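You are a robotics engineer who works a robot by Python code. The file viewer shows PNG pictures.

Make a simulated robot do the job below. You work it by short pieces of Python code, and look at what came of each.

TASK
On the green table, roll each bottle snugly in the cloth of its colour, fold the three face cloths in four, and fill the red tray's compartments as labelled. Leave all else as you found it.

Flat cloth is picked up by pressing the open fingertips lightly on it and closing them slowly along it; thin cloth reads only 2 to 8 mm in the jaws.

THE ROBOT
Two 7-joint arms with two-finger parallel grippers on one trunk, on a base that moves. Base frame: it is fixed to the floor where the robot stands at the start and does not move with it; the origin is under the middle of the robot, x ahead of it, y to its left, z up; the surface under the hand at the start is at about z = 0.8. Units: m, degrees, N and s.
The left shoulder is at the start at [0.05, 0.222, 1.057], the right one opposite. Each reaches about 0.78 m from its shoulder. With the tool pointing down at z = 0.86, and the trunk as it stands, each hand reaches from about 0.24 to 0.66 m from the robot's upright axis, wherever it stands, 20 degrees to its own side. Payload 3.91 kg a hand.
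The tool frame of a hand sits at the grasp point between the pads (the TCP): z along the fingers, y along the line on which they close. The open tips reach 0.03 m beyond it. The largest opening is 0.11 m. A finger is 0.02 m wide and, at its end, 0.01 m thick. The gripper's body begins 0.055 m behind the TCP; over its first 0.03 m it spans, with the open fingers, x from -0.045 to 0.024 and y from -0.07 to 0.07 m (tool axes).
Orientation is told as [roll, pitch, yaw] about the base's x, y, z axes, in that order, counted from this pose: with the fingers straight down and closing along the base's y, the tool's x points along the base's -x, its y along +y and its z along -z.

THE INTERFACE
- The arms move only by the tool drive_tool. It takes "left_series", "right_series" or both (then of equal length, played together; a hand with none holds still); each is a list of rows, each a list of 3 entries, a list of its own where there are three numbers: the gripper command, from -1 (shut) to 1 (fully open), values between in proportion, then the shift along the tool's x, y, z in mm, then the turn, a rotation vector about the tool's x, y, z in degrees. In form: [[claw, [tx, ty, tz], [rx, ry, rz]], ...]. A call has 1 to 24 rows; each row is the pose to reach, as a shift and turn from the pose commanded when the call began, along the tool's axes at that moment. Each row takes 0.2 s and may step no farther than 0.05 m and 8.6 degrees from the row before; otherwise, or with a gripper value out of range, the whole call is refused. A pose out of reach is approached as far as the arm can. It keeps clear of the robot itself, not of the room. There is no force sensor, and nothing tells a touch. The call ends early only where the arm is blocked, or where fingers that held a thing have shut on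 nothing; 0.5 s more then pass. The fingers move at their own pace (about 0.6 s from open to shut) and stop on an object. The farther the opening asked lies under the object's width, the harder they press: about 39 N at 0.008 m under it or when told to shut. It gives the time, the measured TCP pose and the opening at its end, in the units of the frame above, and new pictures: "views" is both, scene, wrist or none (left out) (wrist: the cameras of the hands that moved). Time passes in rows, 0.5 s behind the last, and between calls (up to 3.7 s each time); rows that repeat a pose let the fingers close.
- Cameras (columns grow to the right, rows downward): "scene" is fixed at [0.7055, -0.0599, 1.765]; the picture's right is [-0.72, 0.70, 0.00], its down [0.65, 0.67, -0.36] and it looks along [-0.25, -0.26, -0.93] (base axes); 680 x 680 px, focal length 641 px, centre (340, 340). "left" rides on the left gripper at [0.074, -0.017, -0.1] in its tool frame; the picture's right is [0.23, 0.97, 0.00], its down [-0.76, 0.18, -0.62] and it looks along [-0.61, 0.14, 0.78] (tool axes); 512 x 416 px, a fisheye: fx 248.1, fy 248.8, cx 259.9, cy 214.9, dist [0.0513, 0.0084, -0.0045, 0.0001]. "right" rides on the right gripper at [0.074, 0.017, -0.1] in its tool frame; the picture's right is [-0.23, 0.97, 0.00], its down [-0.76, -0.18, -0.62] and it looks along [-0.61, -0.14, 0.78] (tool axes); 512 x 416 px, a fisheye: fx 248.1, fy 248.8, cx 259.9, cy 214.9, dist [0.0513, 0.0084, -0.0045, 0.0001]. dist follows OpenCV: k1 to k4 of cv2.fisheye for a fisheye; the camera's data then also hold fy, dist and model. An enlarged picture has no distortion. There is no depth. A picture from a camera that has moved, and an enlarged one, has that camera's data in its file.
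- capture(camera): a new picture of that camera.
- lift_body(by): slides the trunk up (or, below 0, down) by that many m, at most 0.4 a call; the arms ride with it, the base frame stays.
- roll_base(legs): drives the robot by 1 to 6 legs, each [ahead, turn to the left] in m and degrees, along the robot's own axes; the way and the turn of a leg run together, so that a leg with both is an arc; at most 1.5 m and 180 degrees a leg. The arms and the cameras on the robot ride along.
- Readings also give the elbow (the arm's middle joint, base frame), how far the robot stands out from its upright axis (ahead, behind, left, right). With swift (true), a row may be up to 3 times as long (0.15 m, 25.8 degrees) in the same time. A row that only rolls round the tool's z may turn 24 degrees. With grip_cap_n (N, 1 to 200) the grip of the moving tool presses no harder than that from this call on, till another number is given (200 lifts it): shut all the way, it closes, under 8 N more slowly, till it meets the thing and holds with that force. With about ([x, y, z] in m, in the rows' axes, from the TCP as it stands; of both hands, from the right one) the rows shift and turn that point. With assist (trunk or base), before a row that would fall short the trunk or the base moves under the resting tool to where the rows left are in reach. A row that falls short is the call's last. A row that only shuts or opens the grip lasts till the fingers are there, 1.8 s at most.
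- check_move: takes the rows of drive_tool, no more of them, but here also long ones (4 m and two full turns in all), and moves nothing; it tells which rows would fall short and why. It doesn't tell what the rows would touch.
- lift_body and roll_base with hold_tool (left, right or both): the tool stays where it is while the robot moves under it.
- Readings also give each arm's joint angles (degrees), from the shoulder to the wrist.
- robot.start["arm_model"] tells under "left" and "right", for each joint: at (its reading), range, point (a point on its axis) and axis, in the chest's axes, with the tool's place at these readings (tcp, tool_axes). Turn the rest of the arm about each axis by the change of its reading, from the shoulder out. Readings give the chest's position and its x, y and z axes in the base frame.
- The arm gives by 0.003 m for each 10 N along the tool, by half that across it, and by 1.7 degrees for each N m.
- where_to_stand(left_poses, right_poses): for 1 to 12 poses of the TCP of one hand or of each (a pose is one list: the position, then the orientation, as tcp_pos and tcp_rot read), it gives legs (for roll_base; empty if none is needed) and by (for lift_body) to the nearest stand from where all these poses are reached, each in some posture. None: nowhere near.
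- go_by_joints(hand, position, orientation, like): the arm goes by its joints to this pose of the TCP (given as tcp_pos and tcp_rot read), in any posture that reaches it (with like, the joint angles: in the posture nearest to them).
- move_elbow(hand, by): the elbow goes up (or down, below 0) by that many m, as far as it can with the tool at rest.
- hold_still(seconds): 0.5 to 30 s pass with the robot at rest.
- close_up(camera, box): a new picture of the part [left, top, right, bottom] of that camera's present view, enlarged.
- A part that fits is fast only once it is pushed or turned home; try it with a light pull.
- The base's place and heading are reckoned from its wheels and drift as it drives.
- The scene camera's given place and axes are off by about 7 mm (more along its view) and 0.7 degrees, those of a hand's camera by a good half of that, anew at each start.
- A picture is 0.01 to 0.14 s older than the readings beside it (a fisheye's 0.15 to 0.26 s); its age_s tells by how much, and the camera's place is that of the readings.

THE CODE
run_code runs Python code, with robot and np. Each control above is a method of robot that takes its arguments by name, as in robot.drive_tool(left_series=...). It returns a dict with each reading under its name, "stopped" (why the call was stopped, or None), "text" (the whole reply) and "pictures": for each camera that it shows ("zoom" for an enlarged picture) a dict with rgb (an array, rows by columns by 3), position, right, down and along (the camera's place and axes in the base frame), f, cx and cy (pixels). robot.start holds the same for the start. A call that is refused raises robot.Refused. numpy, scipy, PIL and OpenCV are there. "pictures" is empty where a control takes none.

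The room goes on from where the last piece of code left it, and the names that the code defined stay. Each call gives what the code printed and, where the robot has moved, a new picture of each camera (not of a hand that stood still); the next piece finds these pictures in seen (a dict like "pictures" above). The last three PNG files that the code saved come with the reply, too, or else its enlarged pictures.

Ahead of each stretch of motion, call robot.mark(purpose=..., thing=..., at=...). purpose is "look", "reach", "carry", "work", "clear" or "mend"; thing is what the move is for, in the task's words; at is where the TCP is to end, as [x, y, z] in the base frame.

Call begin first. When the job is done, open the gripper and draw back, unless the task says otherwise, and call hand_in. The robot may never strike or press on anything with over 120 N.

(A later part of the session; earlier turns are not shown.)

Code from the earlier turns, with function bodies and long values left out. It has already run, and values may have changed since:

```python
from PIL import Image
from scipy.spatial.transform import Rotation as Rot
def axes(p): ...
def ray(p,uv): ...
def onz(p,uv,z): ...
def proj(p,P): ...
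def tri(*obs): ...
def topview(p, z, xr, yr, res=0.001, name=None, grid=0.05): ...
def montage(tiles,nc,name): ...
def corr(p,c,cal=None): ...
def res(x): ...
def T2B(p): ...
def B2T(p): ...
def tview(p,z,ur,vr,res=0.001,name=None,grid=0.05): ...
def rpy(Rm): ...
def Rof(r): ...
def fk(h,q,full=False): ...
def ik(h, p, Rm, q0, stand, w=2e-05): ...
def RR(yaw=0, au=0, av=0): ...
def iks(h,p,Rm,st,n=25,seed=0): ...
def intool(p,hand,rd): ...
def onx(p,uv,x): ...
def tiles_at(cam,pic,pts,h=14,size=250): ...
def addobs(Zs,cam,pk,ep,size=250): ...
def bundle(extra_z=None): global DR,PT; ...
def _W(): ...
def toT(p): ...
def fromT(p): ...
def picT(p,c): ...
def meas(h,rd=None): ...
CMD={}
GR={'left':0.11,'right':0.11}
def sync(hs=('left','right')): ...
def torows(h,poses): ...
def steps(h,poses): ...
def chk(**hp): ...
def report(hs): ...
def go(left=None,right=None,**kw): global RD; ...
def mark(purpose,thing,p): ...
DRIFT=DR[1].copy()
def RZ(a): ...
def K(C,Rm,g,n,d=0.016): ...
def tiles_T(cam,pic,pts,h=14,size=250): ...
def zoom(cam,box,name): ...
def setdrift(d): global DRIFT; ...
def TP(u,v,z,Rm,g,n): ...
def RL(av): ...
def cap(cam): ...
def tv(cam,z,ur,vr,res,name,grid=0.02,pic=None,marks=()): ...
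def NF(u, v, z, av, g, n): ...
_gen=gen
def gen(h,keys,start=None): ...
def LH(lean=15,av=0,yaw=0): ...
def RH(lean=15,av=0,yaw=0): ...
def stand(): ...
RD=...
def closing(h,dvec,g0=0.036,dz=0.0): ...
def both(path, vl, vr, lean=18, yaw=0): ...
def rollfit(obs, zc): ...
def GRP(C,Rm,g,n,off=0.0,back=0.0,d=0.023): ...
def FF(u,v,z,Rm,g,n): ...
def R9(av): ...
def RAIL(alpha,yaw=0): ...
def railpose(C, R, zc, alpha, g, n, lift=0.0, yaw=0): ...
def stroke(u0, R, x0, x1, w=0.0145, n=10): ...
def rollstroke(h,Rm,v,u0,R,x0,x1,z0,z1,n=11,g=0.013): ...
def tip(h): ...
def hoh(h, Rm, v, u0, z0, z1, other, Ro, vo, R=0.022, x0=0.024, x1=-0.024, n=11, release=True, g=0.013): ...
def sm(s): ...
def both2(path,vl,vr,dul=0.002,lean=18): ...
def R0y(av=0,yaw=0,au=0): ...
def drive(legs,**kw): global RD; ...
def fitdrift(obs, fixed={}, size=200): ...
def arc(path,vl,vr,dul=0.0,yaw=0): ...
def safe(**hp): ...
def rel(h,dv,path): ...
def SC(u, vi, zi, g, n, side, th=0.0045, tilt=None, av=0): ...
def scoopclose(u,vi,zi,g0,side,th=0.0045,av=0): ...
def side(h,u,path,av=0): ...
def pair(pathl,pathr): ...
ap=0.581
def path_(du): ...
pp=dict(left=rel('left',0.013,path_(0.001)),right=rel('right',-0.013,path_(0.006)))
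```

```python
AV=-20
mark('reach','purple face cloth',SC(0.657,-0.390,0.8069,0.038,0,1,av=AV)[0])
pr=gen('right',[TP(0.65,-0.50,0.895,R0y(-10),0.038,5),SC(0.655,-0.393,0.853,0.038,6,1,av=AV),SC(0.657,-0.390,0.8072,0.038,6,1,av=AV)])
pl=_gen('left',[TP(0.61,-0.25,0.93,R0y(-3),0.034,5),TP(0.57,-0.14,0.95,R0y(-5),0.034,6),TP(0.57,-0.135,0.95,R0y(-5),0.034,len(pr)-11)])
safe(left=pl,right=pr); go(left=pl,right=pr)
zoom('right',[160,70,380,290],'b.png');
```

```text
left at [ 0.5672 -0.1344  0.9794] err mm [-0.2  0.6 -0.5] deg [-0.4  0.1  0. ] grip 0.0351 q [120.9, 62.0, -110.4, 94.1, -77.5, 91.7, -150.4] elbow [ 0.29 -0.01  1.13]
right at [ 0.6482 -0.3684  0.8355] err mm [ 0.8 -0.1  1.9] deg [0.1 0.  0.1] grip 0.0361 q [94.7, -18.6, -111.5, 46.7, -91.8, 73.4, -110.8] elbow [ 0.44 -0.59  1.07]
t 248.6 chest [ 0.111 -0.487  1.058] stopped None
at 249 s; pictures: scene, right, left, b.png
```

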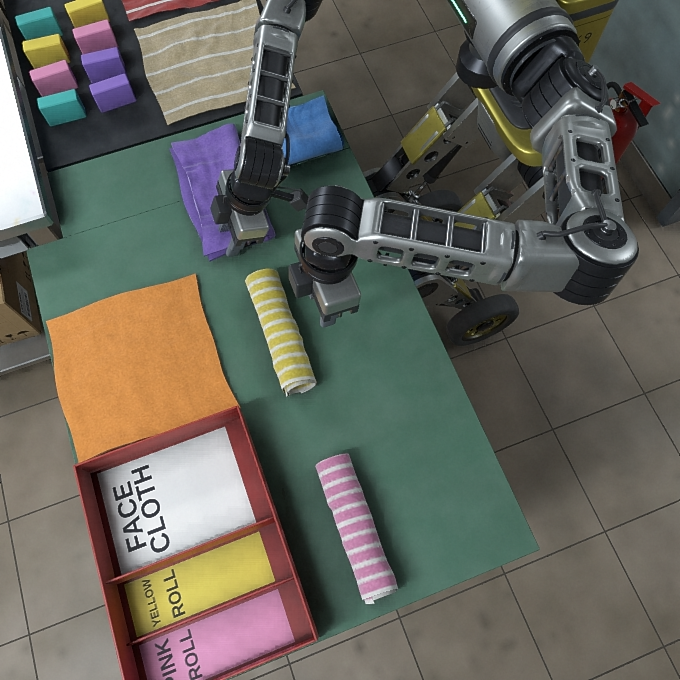

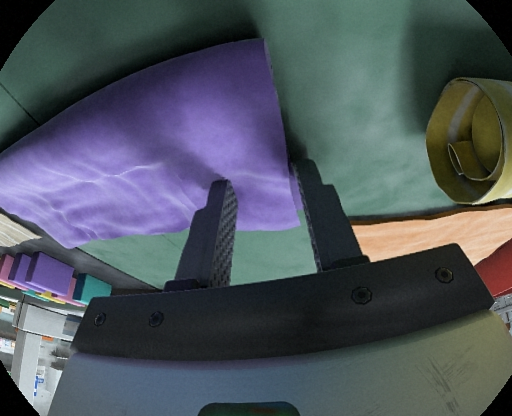

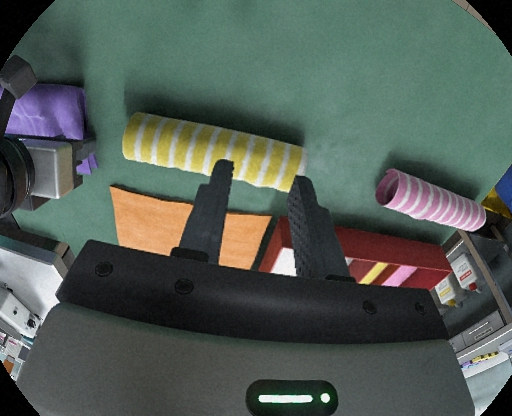

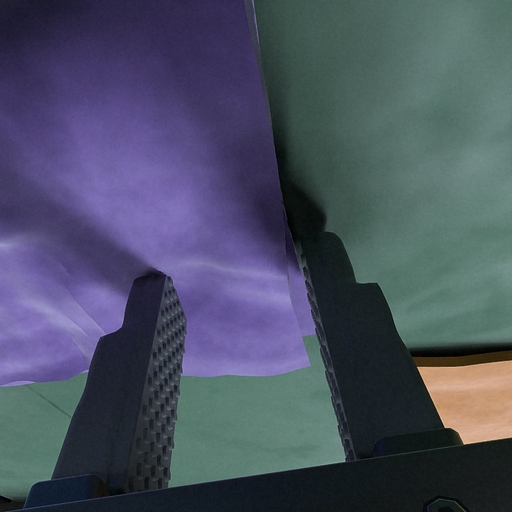

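```python
mark('work','purple face cloth',SC(0.657,-0.390,0.8075,0.0,0,1,av=AV)[0])
go(right=scoopclose(0.657,-0.390,0.8074,0.036,1,av=AV),grip_cap_n=25)
zoom('right',[160,70,380,290],'b.png');zoom('left',[0,70,140,210],'a.png');
```

```text
right at [ 0.6475 -0.3797  0.8358] err mm [ 0.2 -0.7  1.4] deg [-0.2 -0.2 -0.1] grip 0.0075 q [93.8, -23.6, -114.4, 39.2, -91.9, 80.3, -112.5] elbow [ 0.43 -0.57  1.07]
t 250.7 chest [ 0.111 -0.487  1.058] stopped None
at 251 s; pictures: scene, right, b.png, a.png
```

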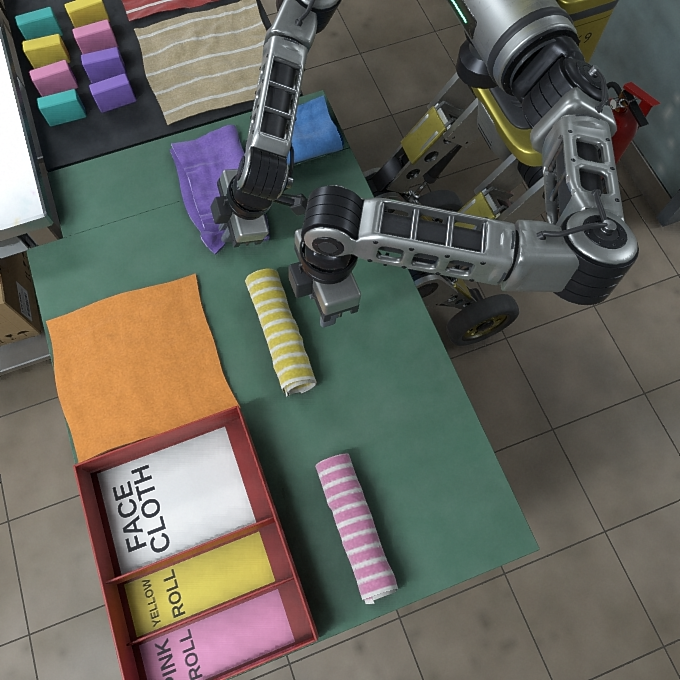

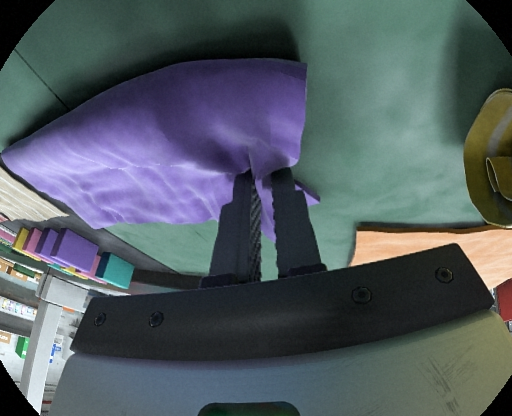

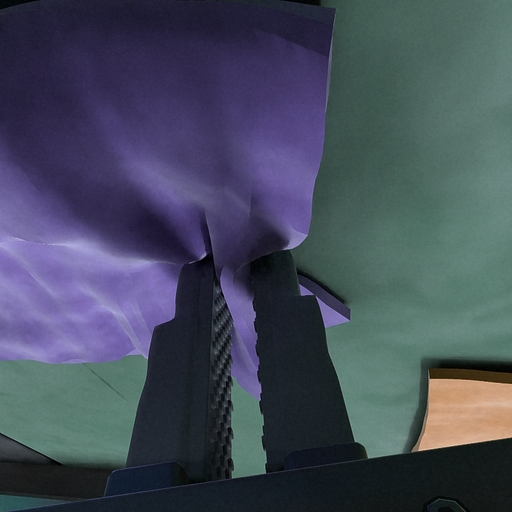

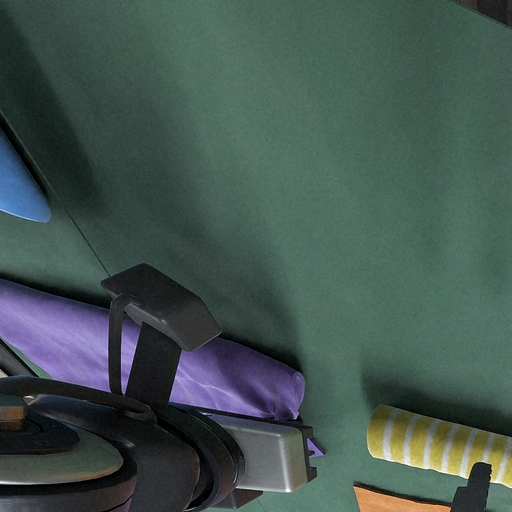

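```python
def RX(a): return Rot.from_euler('x',a,degrees=True).as_matrix()
Rg0=CMD['right'][1]; t0=tip('right'); print(t0)
def flip(h,Rg0,u,path,start=None): return gen(h,[TP(u,v,z,RX(a)@Rg0,g,n) for v,z,a,g,n in path],start=start)
mark('work','purple face cloth',[0.647,-0.572,0.872])
pr=flip('right',Rg0,t0[0],[(-0.397,0.84,8,0,3),(-0.434,0.872,22,0,4),(-0.487,0.881,38,0,4),(-0.53,0.869,52,0,4),(-0.553,0.850,58,0,3)])
safe(right=pr); go(right=pr)
tv('scene',0.812,(0.54,0.76),(-0.68,-0.40),0.0004,'a.png',grid=0.01)
tv('right',0.805,(0.54,0.76),(-0.68,-0.40),0.0004,'b.png',grid=0.01)
zoom('scene',[150,110,290,250],'c.png');
```

```text
[ 0.6573 -0.3861  0.807 ]
right at [ 0.6477 -0.5735  0.8712] err mm [ 0.4 -1.   0.7] deg [ 0.1 -0.4 -0.3] grip 0.006 q [84.9, 45.8, -93.7, 95.4, -80.2, 37.4, -124.0] elbow [ 0.39 -0.9   1.04]
t 254.7 chest [ 0.111 -0.487  1.058] stopped None
at 255 s; pictures: scene, right, a.png, b.png, c.png
```

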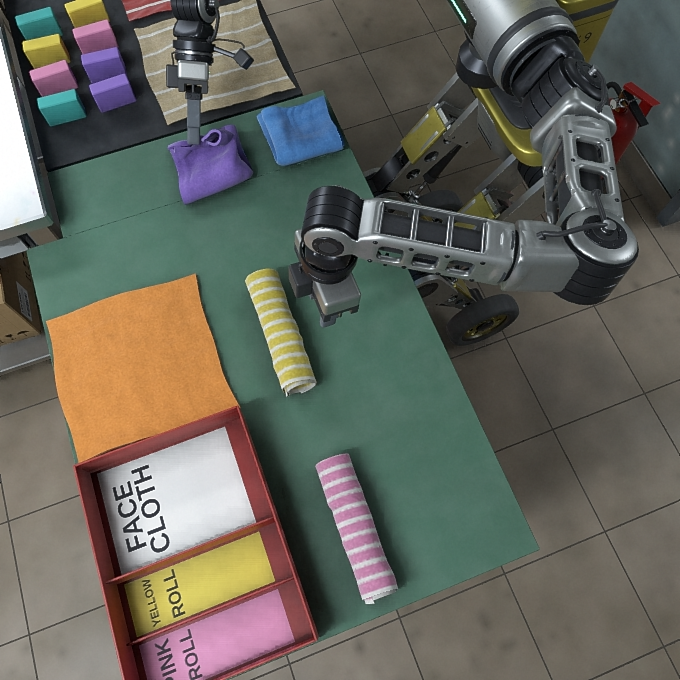

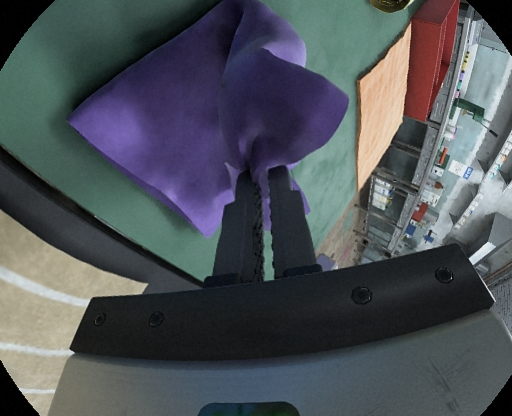

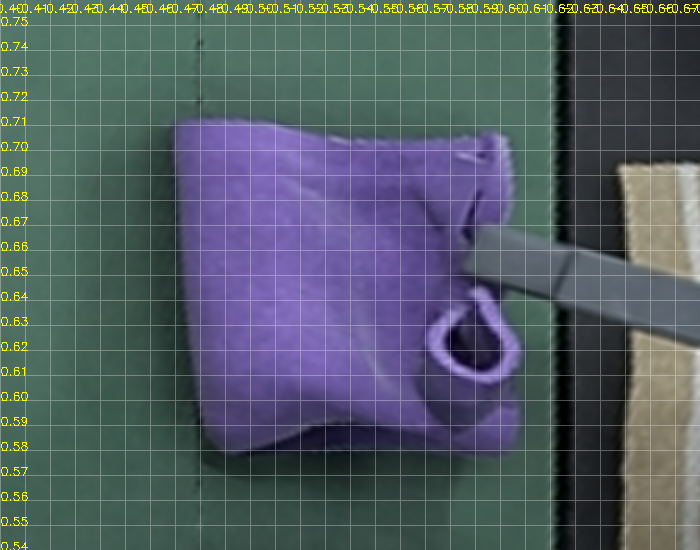

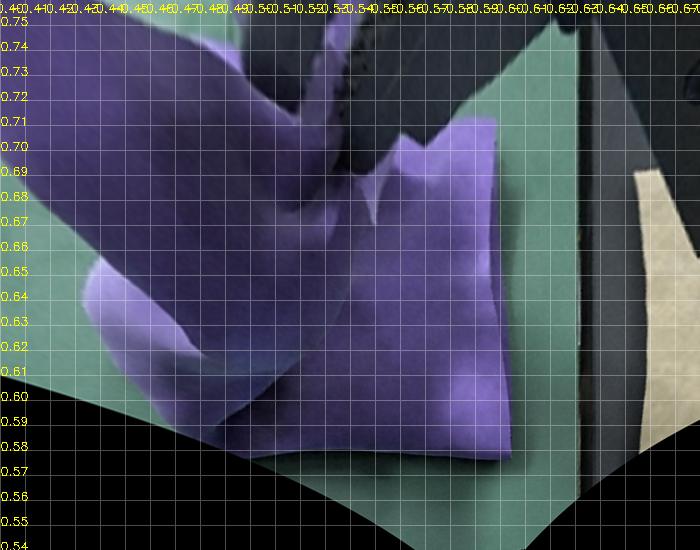

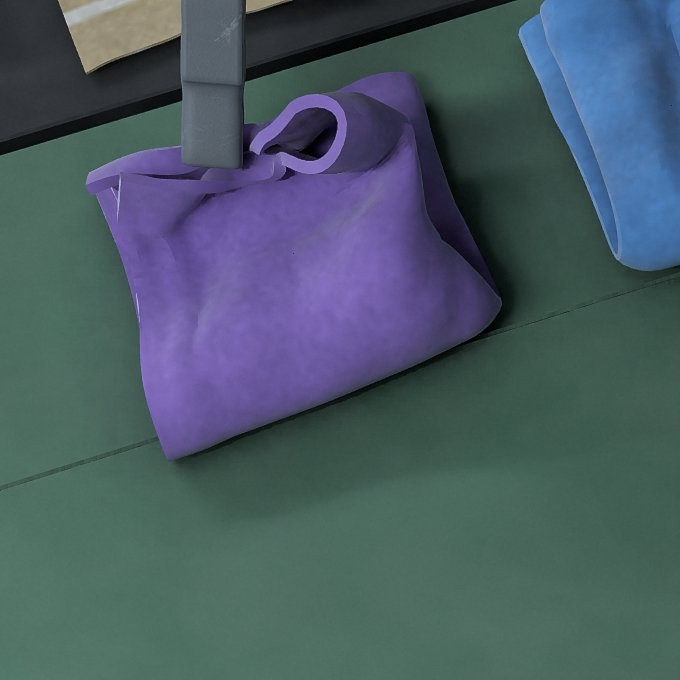

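```python
print(tip('right'), tip('left'), stand())
```

```text
[ 0.6573 -0.553   0.85  ] [ 0.57  -0.135  0.95 ] (np.float64(0.11091091412950377), np.float64(-0.4866791863406154), np.float64(0.6574478351992001), np.float64(1.0579999999999998))
at 255 s; pictures: none, as the robot has not moved
```

```python
zoom('scene',[0,0,680,680],'a.png')
tv('scene',0.81,(0.38,1.0),(-0.65,-0.05),0.0008,'b.png')
Image.fromarray(cap('right')['rgb']).save('c.png')
print(Rg0, CMD['right'], GR)
```

```text
[[-0.9397  0.081   0.3323]
 [ 0.      0.9715 -0.2368]
 [-0.342  -0.2226 -0.913 ]] (array([ 0.6474, -0.5725,  0.8705]), array([[-0.9397,  0.081 ,  0.3323],
       [ 0.29  ,  0.7036,  0.6487],
       [-0.1812,  0.706 , -0.6846]])) {'left': 0.034, 'right': 0.0}
at 255 s; pictures: a.png, b.png, c.png
```

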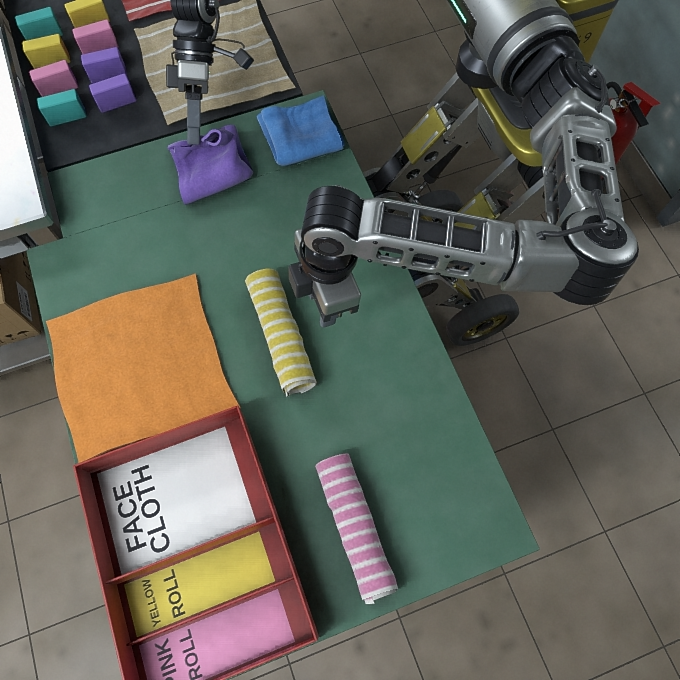

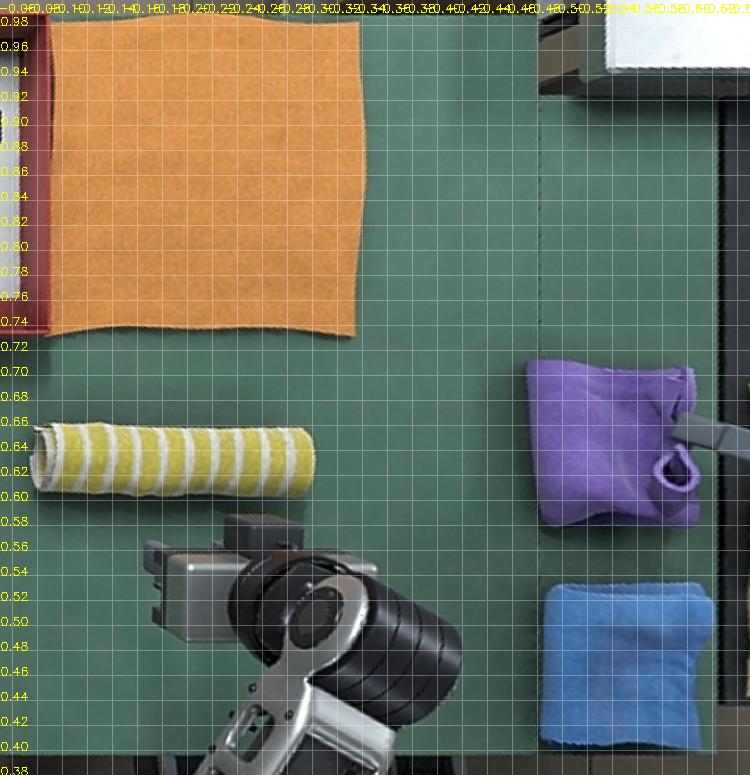

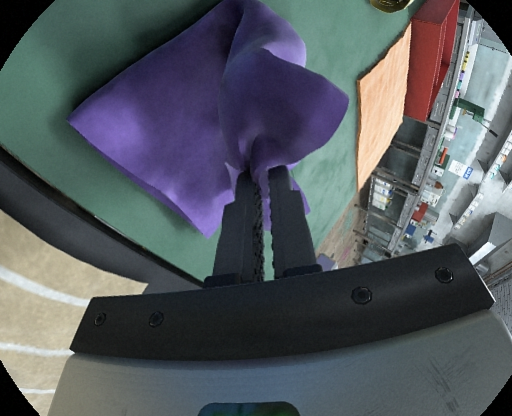

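```python
zoom('scene',[150,95,270,215],'a.png')
zoom('right',[140,0,380,240],'b.png')
```

```text
at 255 s; pictures: a.png, b.png
```

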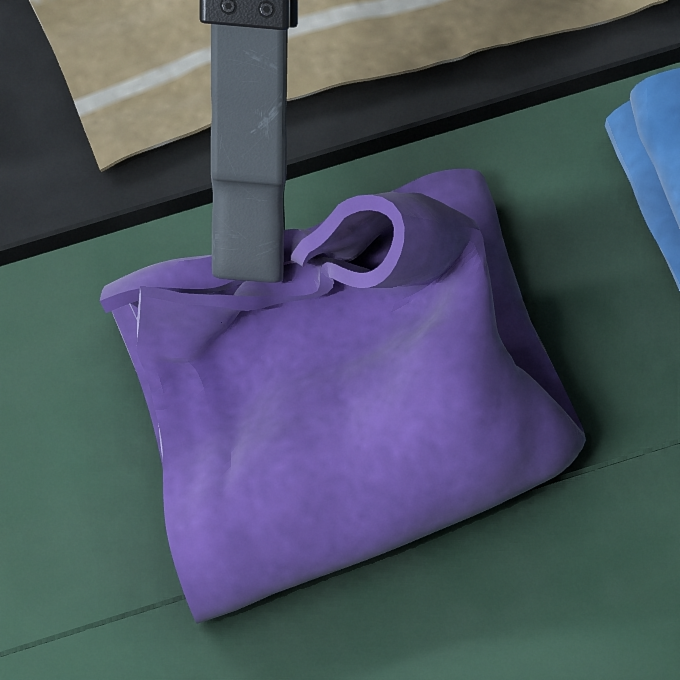

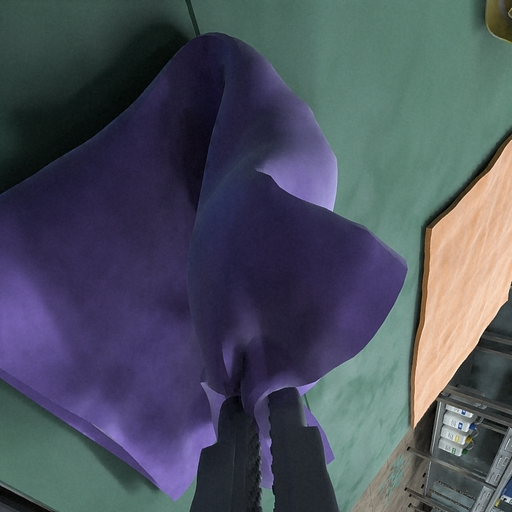

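```python
u=0.6573
mark('work','purple face cloth',[u,-0.59,0.857])
a=flip('right',Rg0,u,[(-0.571,0.836,58,0.0,4)])
b=flip('right',Rg0,u,[(-0.572,0.837,58,0.016,1),(-0.574,0.840,58,0.028,2),(-0.600,0.853,58,0.03,3),(-0.618,0.89,45,0.03,3),(-0.60,0.93,20,0.034,4)],start=a[-1][:2])
safe(right=a+b)
go(right=a)
mark('clear','purple face cloth',[u,-0.60,0.96])
go(right=b)
zoom('scene',[150,95,270,215],'a.png')
tv('scene',0.815,(0.38,0.76),(-0.65,-0.40),0.0005,'b.png')
```

```text
right at [ 0.6474 -0.5912  0.8569] err mm [ 0.1 -0.8  0.4] deg [ 0.  -0.3 -0.2] grip 0.006 q [82.6, 47.9, -93.1, 94.9, -78.5, 37.1, -128.4] elbow [ 0.38 -0.91  1.03]
t 255.9 chest [ 0.111 -0.487  1.058] stopped None
right at [ 0.6476 -0.6038  0.9594] err mm [ 0.3 -1.1  1.2] deg [-0.  -0.3 -0.2] grip 0.0341 q [108.3, 33.4, -100.7, 91.8, -89.0, 74.4, -114.4] elbow [ 0.41 -0.85  1.14]
t 259.0 chest [ 0.111 -0.487  1.058] stopped None
at 259 s; pictures: scene, right, a.png, b.png
```

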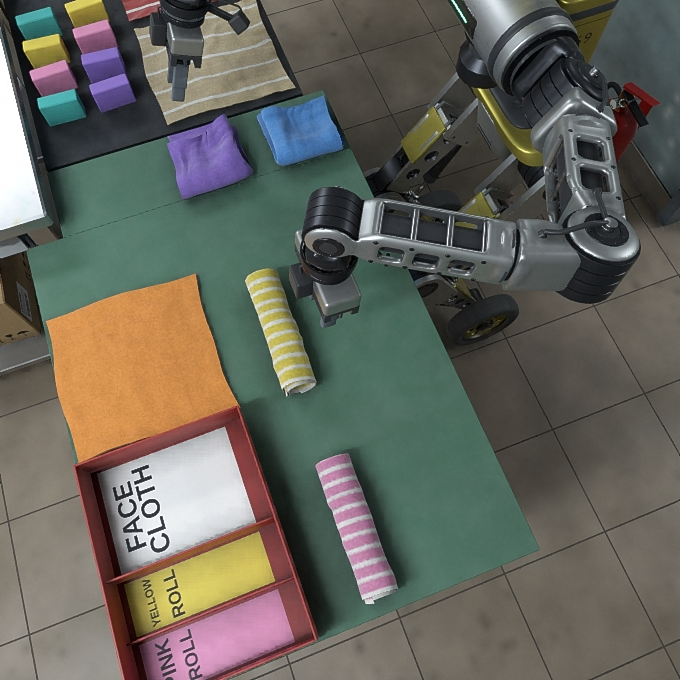

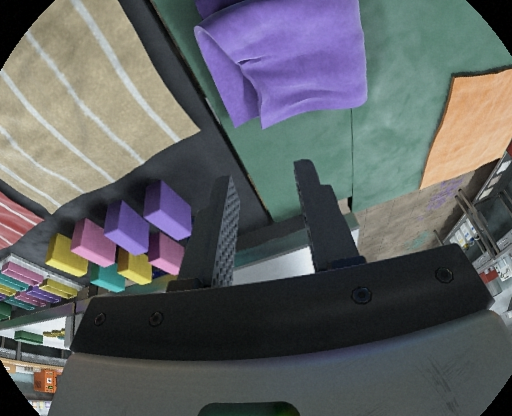

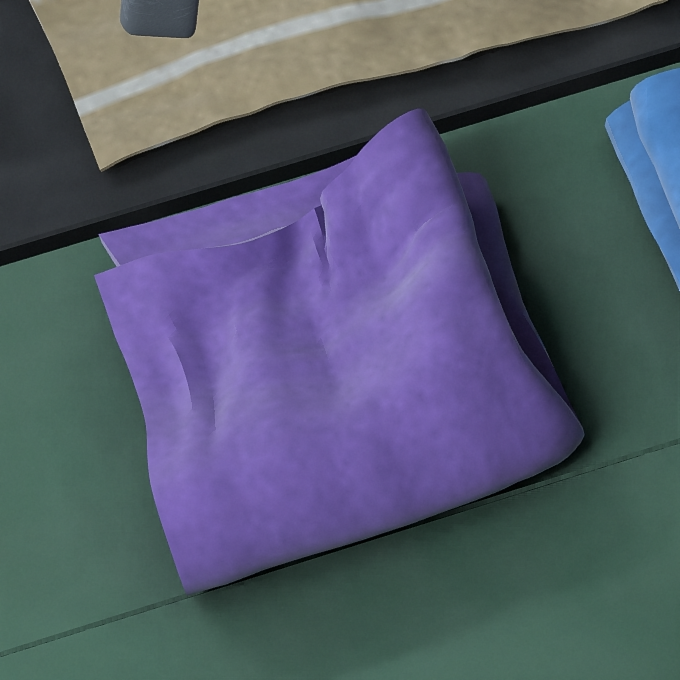

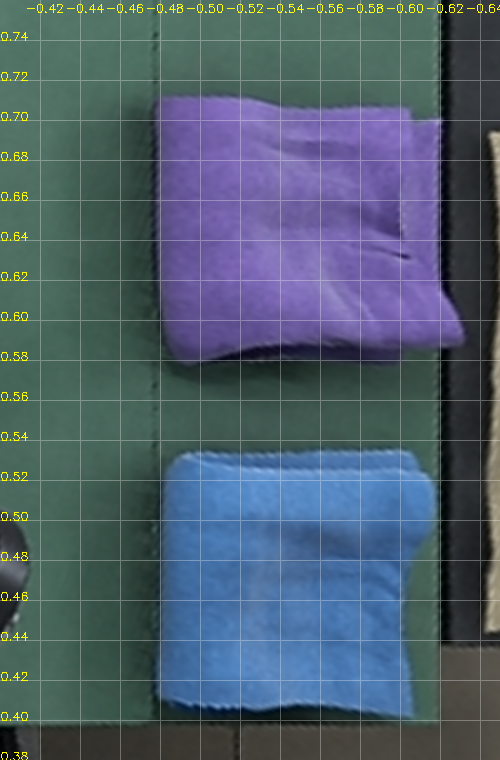

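```python
pr=zoom('right',[180,0,380,140],'a.png')
ps=zoom('scene',[150,95,270,215],'b.png')
print(pr['rgb'].shape)
Image.fromarray(cap('left')['rgb']).save('c.png')
```

```text
(512, 512, 3)
at 259 s; pictures: a.png, b.png, c.png
```

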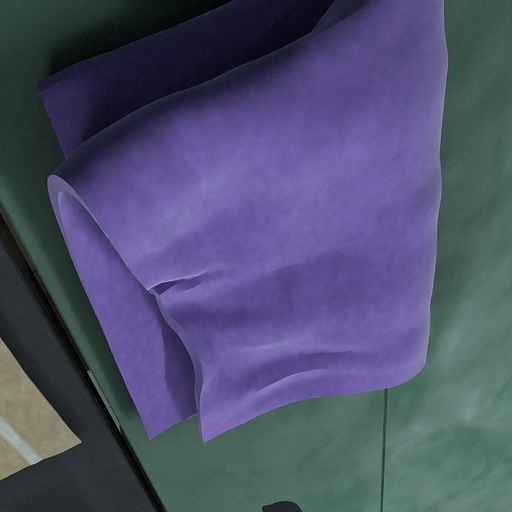

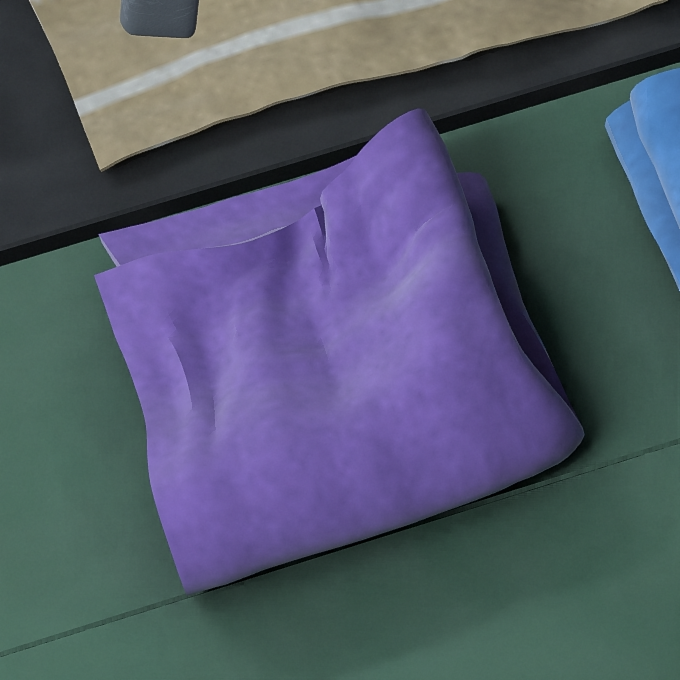

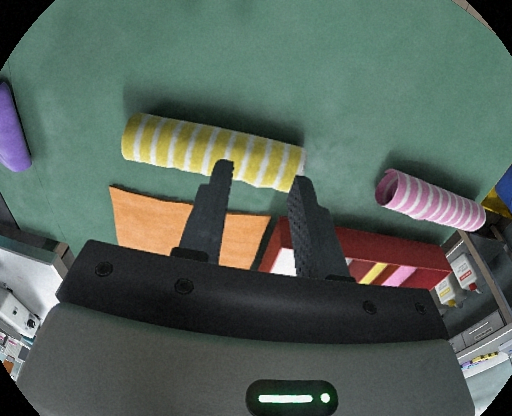

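```python
R_,S_=picT(pr,'right'),picT(ps,'scene')
for n,a,b in [('near top',(53,180),(420,112)),('far top',(203,442),(96,276)),('far 2nd',(149,438),(99,235)),('near bottom',(40,88),(478,176)),('wrinkle',(152,291),(320,207)),('far crease',(422,375),(192,590))]:
    print(n,tri((R_,a),(S_,b)))
```

```text
near top (array([ 0.5907, -0.6085,  0.8372]), [0.0005, 0.0005])
far top (array([ 0.7053, -0.5937,  0.8262]), [0.0004, 0.0004])
far 2nd (array([ 0.7004, -0.6198,  0.8135]), [0.0001, 0.0001])
near bottom (array([ 0.5774, -0.6037,  0.8067]), [0.0009, 0.0009])
wrinkle (array([ 0.6315, -0.5919,  0.8286]), [0.0004, 0.0004])
far crease (array([ 0.7139, -0.4775,  0.8219]), [0.0066, 0.0066])
at 259 s; pictures: none, as the robot has not moved
```

```python
zoom('scene',[340,0,680,340],'a.png')
print(RD['text'])
print({k:(v if not isinstance(v,dict) else '...') for k,v in robot.start.items() if k not in('pictures','text','arm_model')})
```

```text
clock: 259.0
left_tcp_pos: [0.4816, -0.3483, 0.979]
left_tcp_rot: [-0.4, -4.9, -23.2]
left_grip_width: 0.0351
left_joint angles: [122.4, 61.8, -112.5, 94.1, -76.9, 90.9, -150.7]
left_elbow: [0.278, -0.125, 1.136]
right_tcp_pos: [0.3697, -0.8116, 0.9594]
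right_tcp_rot: [7.5, -19.0, -30.6]
right_grip_width: 0.0341
right_joint angles: [108.3, 33.4, -100.7, 91.8, -89.0, 74.4, -114.4]
right_elbow: [0.055, -0.947, 1.136]
right joints allow a turn about the tool's z of: [280.0, -50.0]
trunk travel left (down, up): [-0.299, 0.183]
robot x, y, heading: [-0.0739, -0.4912, -22.8]
stands out: [0.56, 0.29, 0.54, 0.44]
chest position: [-0.077, -0.4919, 1.0583]
chest axes: [[0.923, -0.3848, 0.0], [0.3848, 0.923, 0.0002], [-0.0001, -0.0001, 1.0]]
{'stopped': None, 'clock': 0.0, 'left_tcp_pos': [0.4036, -0.0048, 1.0898], 'left_tcp_rot': [0.0, -0.1, 0.0], 'left_grip_width': 0.11, 'left_joint angles': [125.9, 10.4, -95.0, 79.6, -55.6, 97.9, -109.9], 'left_elbow': [0.291, 0.256, 1.229], 'right_tcp_pos': [0.3102, -0.3467, 1.1046], 'right_tcp_rot': [0.1, 0.1, -0.1], 'right_grip_width': 0.11, 'right_joint angles': [3.9, 123.1, 22.8, 108.6, -49.2, 101.1, -151.4], 'right_elbow': [0.057, -0.467, 1.227], 'trunk travel left (down, up)': [-0.299, 0.184], 'robot x, y, heading': [0.002, 0.0007, -0.0], 'stands out': [0.45, 0.29, 0.32, 0.54], 'chest position': [0.0, -0.0, 1.0568], 'chest axes': [[1.0, 0.0, 0.0], [0.0, 1.0, 0.0], [0.0, 0.0, 1.0]]}
at 259 s; pictures: a.png
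```

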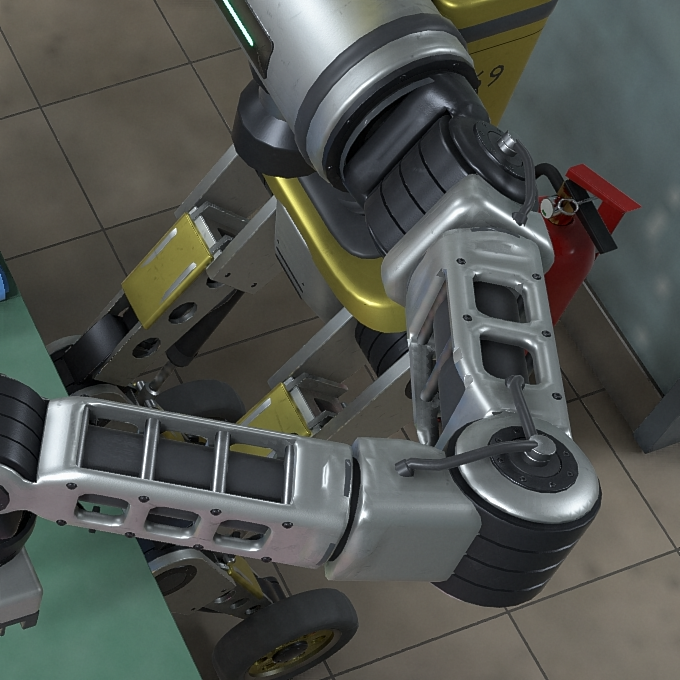

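```python
tv('scene',0.80,(-0.05,0.45),(-0.75,-0.15),0.0008,'a.png',grid=0.05)
p=zoom('scene',[340,0,680,340],'b.png'); q=picT(p,'scene')
for n,uv in dict(plate_front=(290,215),plate_corner=(350,305),black_front=(233,130),grey_front=(275,250),thigh_hip=(272,198),thighL_hip=(345,310)).items():
    print(n,[np.round(onz(q,uv,z)[:2],3).tolist() for z in (0.6,0.7,0.8,0.9,1.0)])
```

```text
plate_front [[0.008, -0.626], [0.065, -0.554], [0.123, -0.481], [0.18, -0.409], [0.237, -0.336]]
plate_corner [[-0.0, -0.49], [0.058, -0.429], [0.116, -0.368], [0.174, -0.307], [0.232, -0.246]]
black_front [[0.016, -0.764], [0.072, -0.679], [0.129, -0.595], [0.186, -0.511], [0.243, -0.426]]
grey_front [[0.045, -0.588], [0.099, -0.518], [0.153, -0.449], [0.208, -0.38], [0.262, -0.311]]
thigh_hip [[0.016, -0.656], [0.073, -0.581], [0.13, -0.506], [0.186, -0.431], [0.243, -0.355]]
thighL_hip [[0.008, -0.486], [0.065, -0.425], [0.123, -0.365], [0.18, -0.304], [0.238, -0.244]]
at 259 s; pictures: a.png, b.png
```

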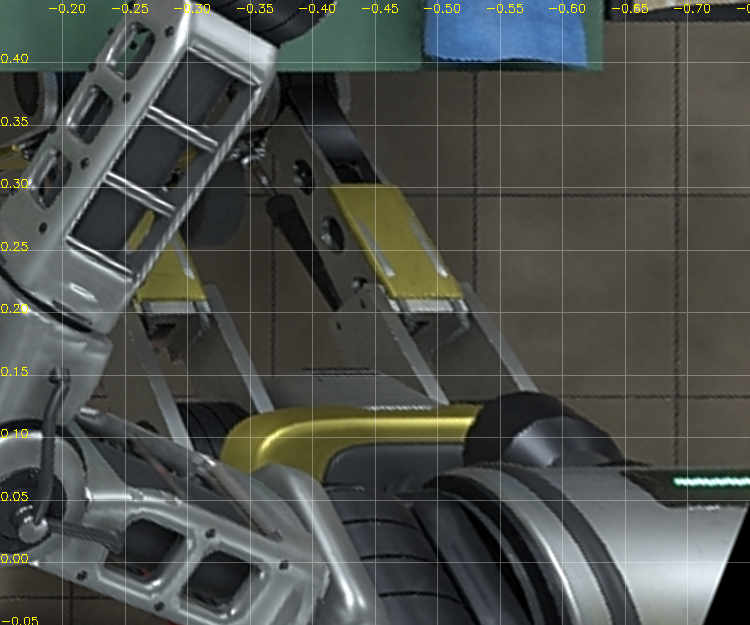

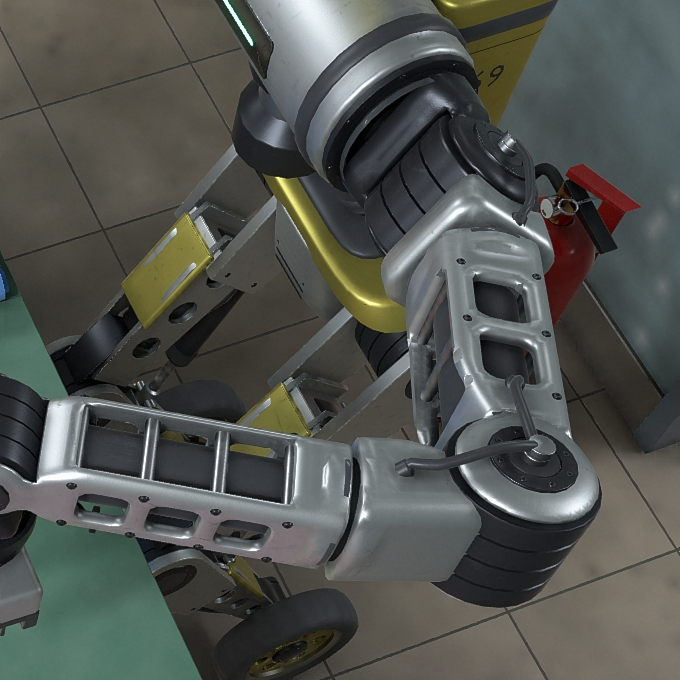

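```python
def rpy(Rm):
    M,t=_W(); Rb=M.T@Rm
    return Rot.from_matrix(Rb@np.diag([-1.,1,-1])).as_euler('xyz',degrees=True)
def pose(p,Rm): return [float(x) for x in np.r_[fromT(p),rpy(Rm)]]
def sim_legs(legs):
    u,v,h,_=stand(); h=np.radians(h)
    for d,t in legs:
        t=np.radians(t)
        if abs(t)<1e-6: u+=d*np.cos(h); v+=d*np.sin(h)
        else: r=d/t; u+=r*(np.sin(h+t)-np.sin(h)); v+=r*(-np.cos(h+t)+np.cos(h)); h+=t
    return round(u,3),round(v,3),round(np.degrees(h),1)
for uu in (0.76,0.80,0.83,0.86,0.89):
    r=robot.where_to_stand(left_poses=[pose([uu,-0.10,0.85],R0y(0))],right_poses=[pose([uu,-0.31,0.85],R0y(0))])
    print(uu,r['text'][:300].replace('\n',' | '), sim_legs(r['legs']) if r.get('legs') else None)
```

```text
0.76 legs: [[0.0, 56.3], [0.2704, 0.0], [0.0, -56.3]] | by: 0.0 (np.float64(0.258), np.float64(-0.26), np.float64(0.7))
0.8 legs: [[0.0, 56.3], [0.2704, 0.0], [0.0, -56.3]] | by: 0.0 (np.float64(0.258), np.float64(-0.26), np.float64(0.7))
0.83 legs: [[0.0, 12.1], [1.0738, 0.0], [0.0, -12.1]] | by: 0.0 (np.float64(1.158), np.float64(-0.25), np.float64(0.7))
0.86 legs: [[0.0, 12.1], [1.0738, 0.0], [0.0, -12.1]] | by: 0.0 (np.float64(1.158), np.float64(-0.25), np.float64(0.7))
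0.89 legs: [[0.0, 12.1], [1.0738, 0.0], [0.0, -12.1]] | by: 0.0 (np.float64(1.158), np.float64(-0.25), np.float64(0.7))
at 259 s; pictures: scene
```

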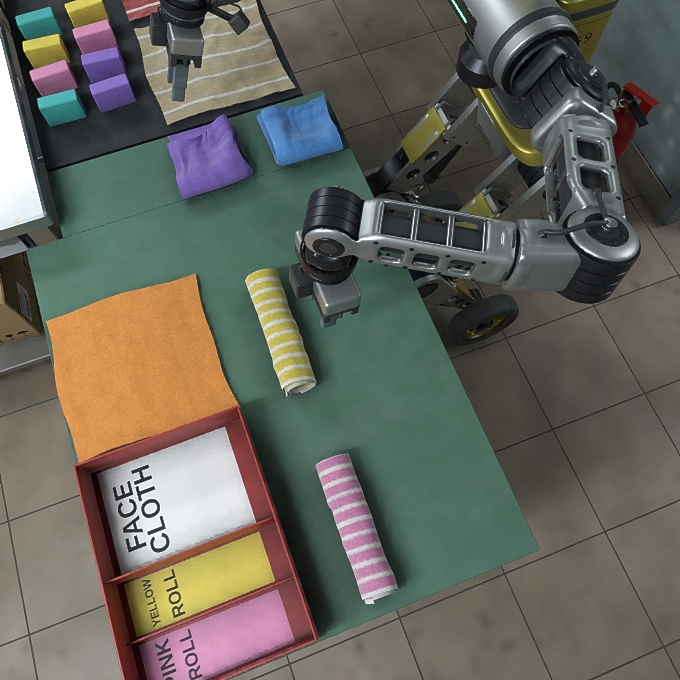

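```python
pl=zoom('left',[240,190,310,260],'a.png'); ps=zoom('scene',[215,385,265,435],'b.png')
tv('left',0.803,(0.70,0.90),(-0.36,-0.04),0.0004,'c.png')
```

```text
at 259 s; pictures: a.png, b.png, c.png
```

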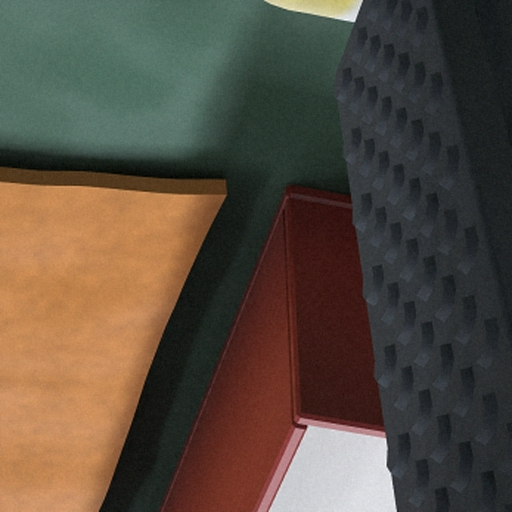

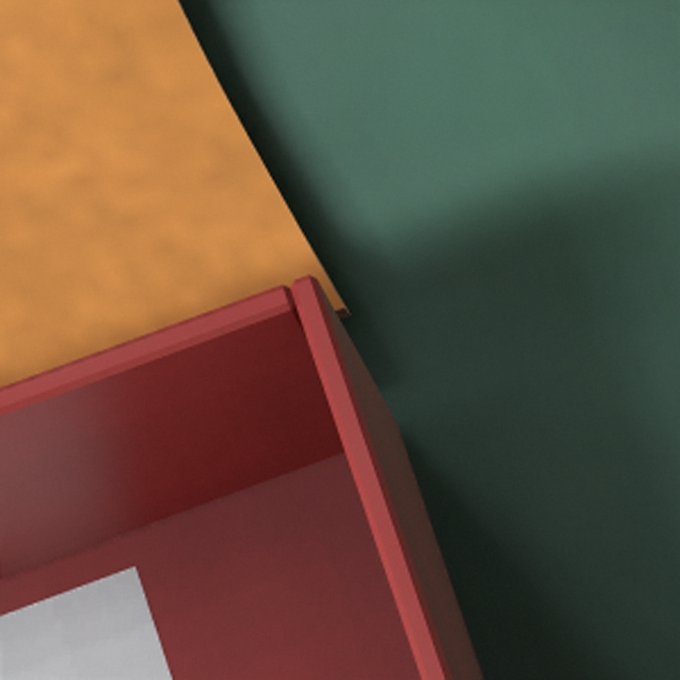

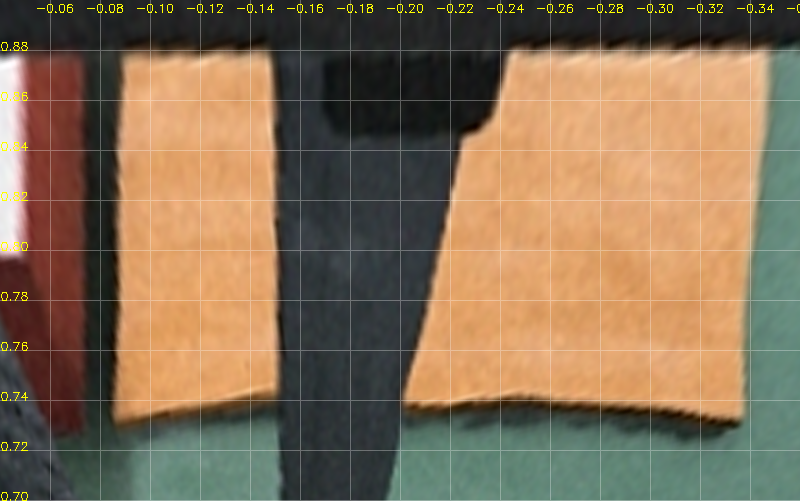

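```python
legs=[[0.0,79.3],[0.129,0.0],[0.1675,-80.0]]
print(sim_legs(legs))
mark('reach','orange face cloth',[0.71,0.09,0.98])
drive(legs)
print(tip('left'),tip('right'))
```

```text
(np.float64(0.252), np.float64(-0.261), np.float64(-0.0))
stand [ 0.2563 -0.2598 -0.5696  1.0584] stopped None [0.56, 0.29, 0.54, 0.44]
[0.7229 0.0827 0.9489] [ 0.8006 -0.3858  0.9302]
at 267 s; pictures: scene, right, left
```

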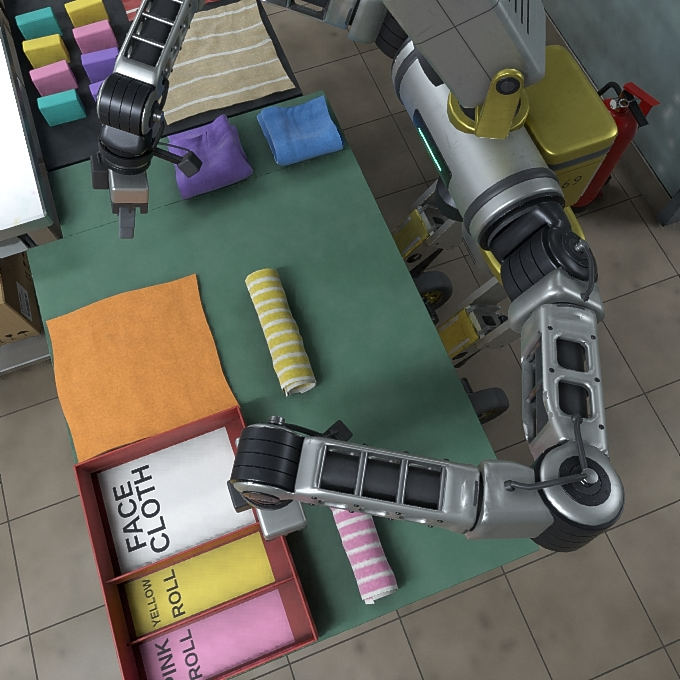

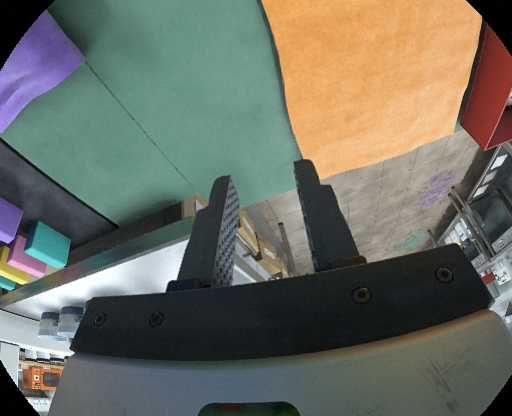

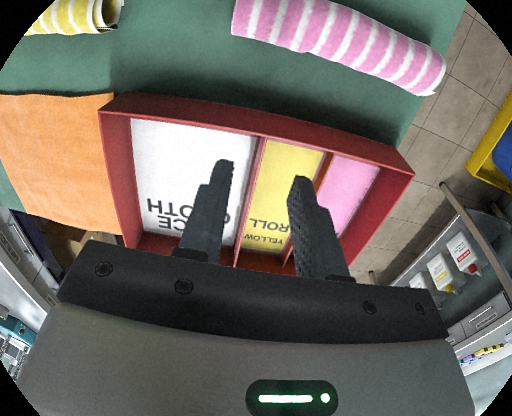

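```python
PC={c:cap(c) for c in('scene','left','right')}
ptsL=dict(trR=[0.7307,-0.0707,0.8636],trL=[0.728,0.257,0.8636],oNL=[0.731,-0.085,0.803],labNR=[0.752,-0.052,0.804])
ptsR=dict(oFR=[0.981,-0.332,0.803],trFR=[0.968,-0.0707,0.8636],puFL=[0.712,-0.479,0.815])
oL,tL=tiles_T('left',PC['left'],ptsL,h=14,size=200)
oR,tR=tiles_T('right',PC['right'],ptsR,h=14,size=200)
oS,tS=tiles_T('scene',PC['scene'],{**ptsL,**ptsR},h=14,size=200)
im=np.vstack([np.hstack(tL+tR),np.hstack(tS)]); Image.fromarray(im).save('a.png')
```

```text
at 267 s; pictures: a.png
```

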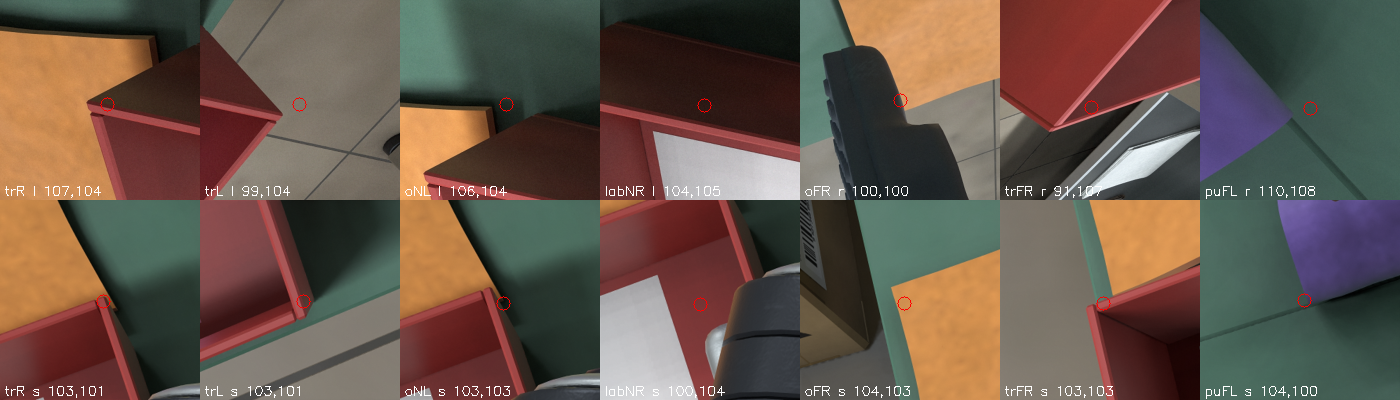

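```python
def sc_pt(p,uv,z,size=200):
    s=p['rgb'].shape[0]/size; return onz(picT(p,'scene'),((uv[0]+.5)*s,(uv[1]+.5)*s),z)
S=dict(trR=((105,96),0.8636),trL=((107,117),0.8636),oNL=((114,107),0.803),trFR=((88,107),0.8636))
fx={n:sc_pt(oS[n],uv,z) for n,(uv,z) in S.items()}; print(fx)
obs=[('trR','left',oL['trR'],(88,103)),('trL','left',oL['trL'],(82,116)),('oNL','left',oL['oNL'],(90,111)),('trFR','right',oR['trFR'],(53,128))]+[(n,'scene',oS[n],uv) for n,(uv,z) in S.items()]
D_old=DRIFT.copy()
print(fitdrift(obs,fixed=fx)); sync(); print(stand(),tip('left'),tip('right'))
tv('left',0.8636,(0.70,1.0),(-0.10,0.28),0.0005,'a.png'); tv('scene',0.8636,(0.70,1.0),(-0.10,0.28),0.0005,'b.png')
```

```text
{'trR': array([ 0.7295, -0.0721,  0.8636]), 'trL': array([0.7283, 0.2611, 0.8636]), 'oNL': array([ 0.728 , -0.0823,  0.803 ]), 'trFR': array([ 0.9725, -0.071 ,  0.8636])}
cost 8.4 shift [-0.0037  0.0051] deg 0.11683715697269716
{'oNL': array([ 0.7286, -0.0826,  0.8041]), 'trFR': array([ 0.9725, -0.0712,  0.8627]), 'trL': array([0.7283, 0.261 , 0.8635]), 'trR': array([ 0.7291, -0.0718,  0.8624])}
(np.float64(0.25263118770493265), np.float64(-0.254732645705092), np.float64(-0.4528011002139277), np.float64(1.0584)) [0.7186 0.0887 0.9489] [ 0.7972 -0.3796  0.9302]
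at 267 s; pictures: a.png, b.png
```

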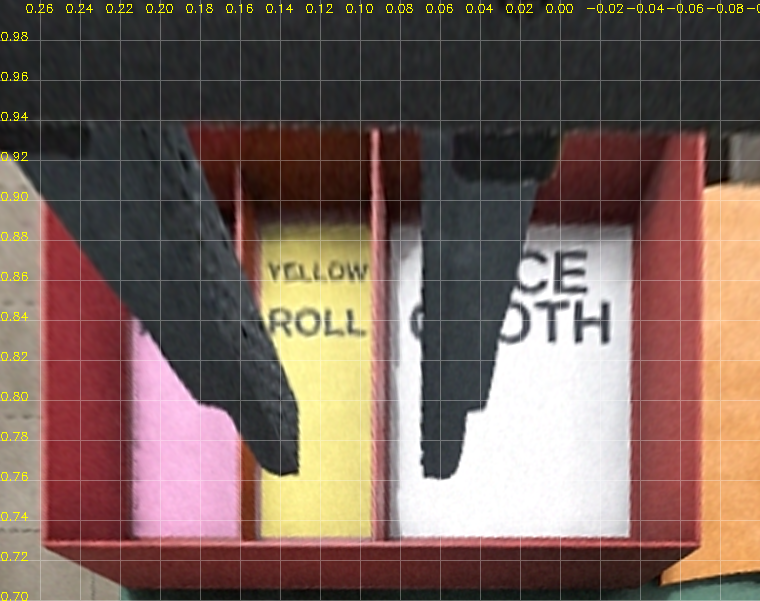

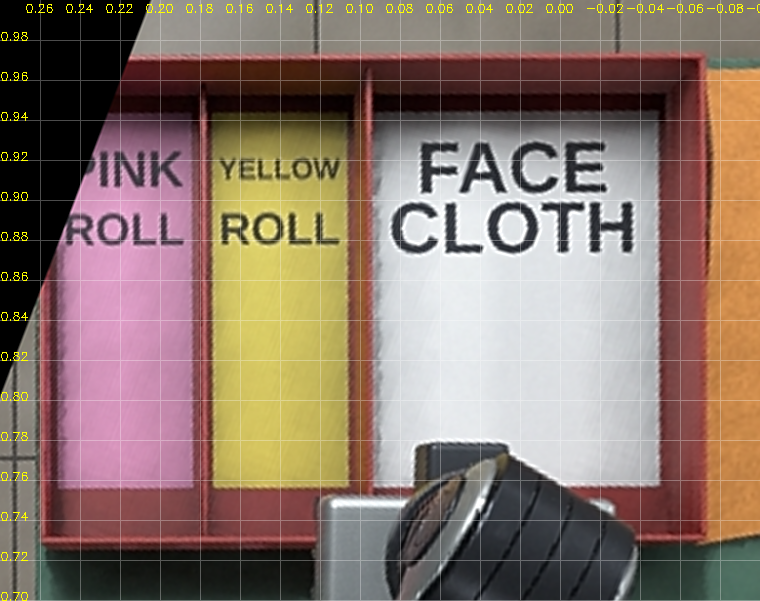

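```python
pl=zoom('left',[200,120,340,290],'a.png'); ps=zoom('scene',[90,560,180,650],'b.png'); ps2=zoom('scene',[230,500,330,600],'c.png')
print(picT(pl,'left')['position'])
```

```text
[0.6334 0.0718 1.0687]
at 267 s; pictures: a.png, b.png, c.png
```

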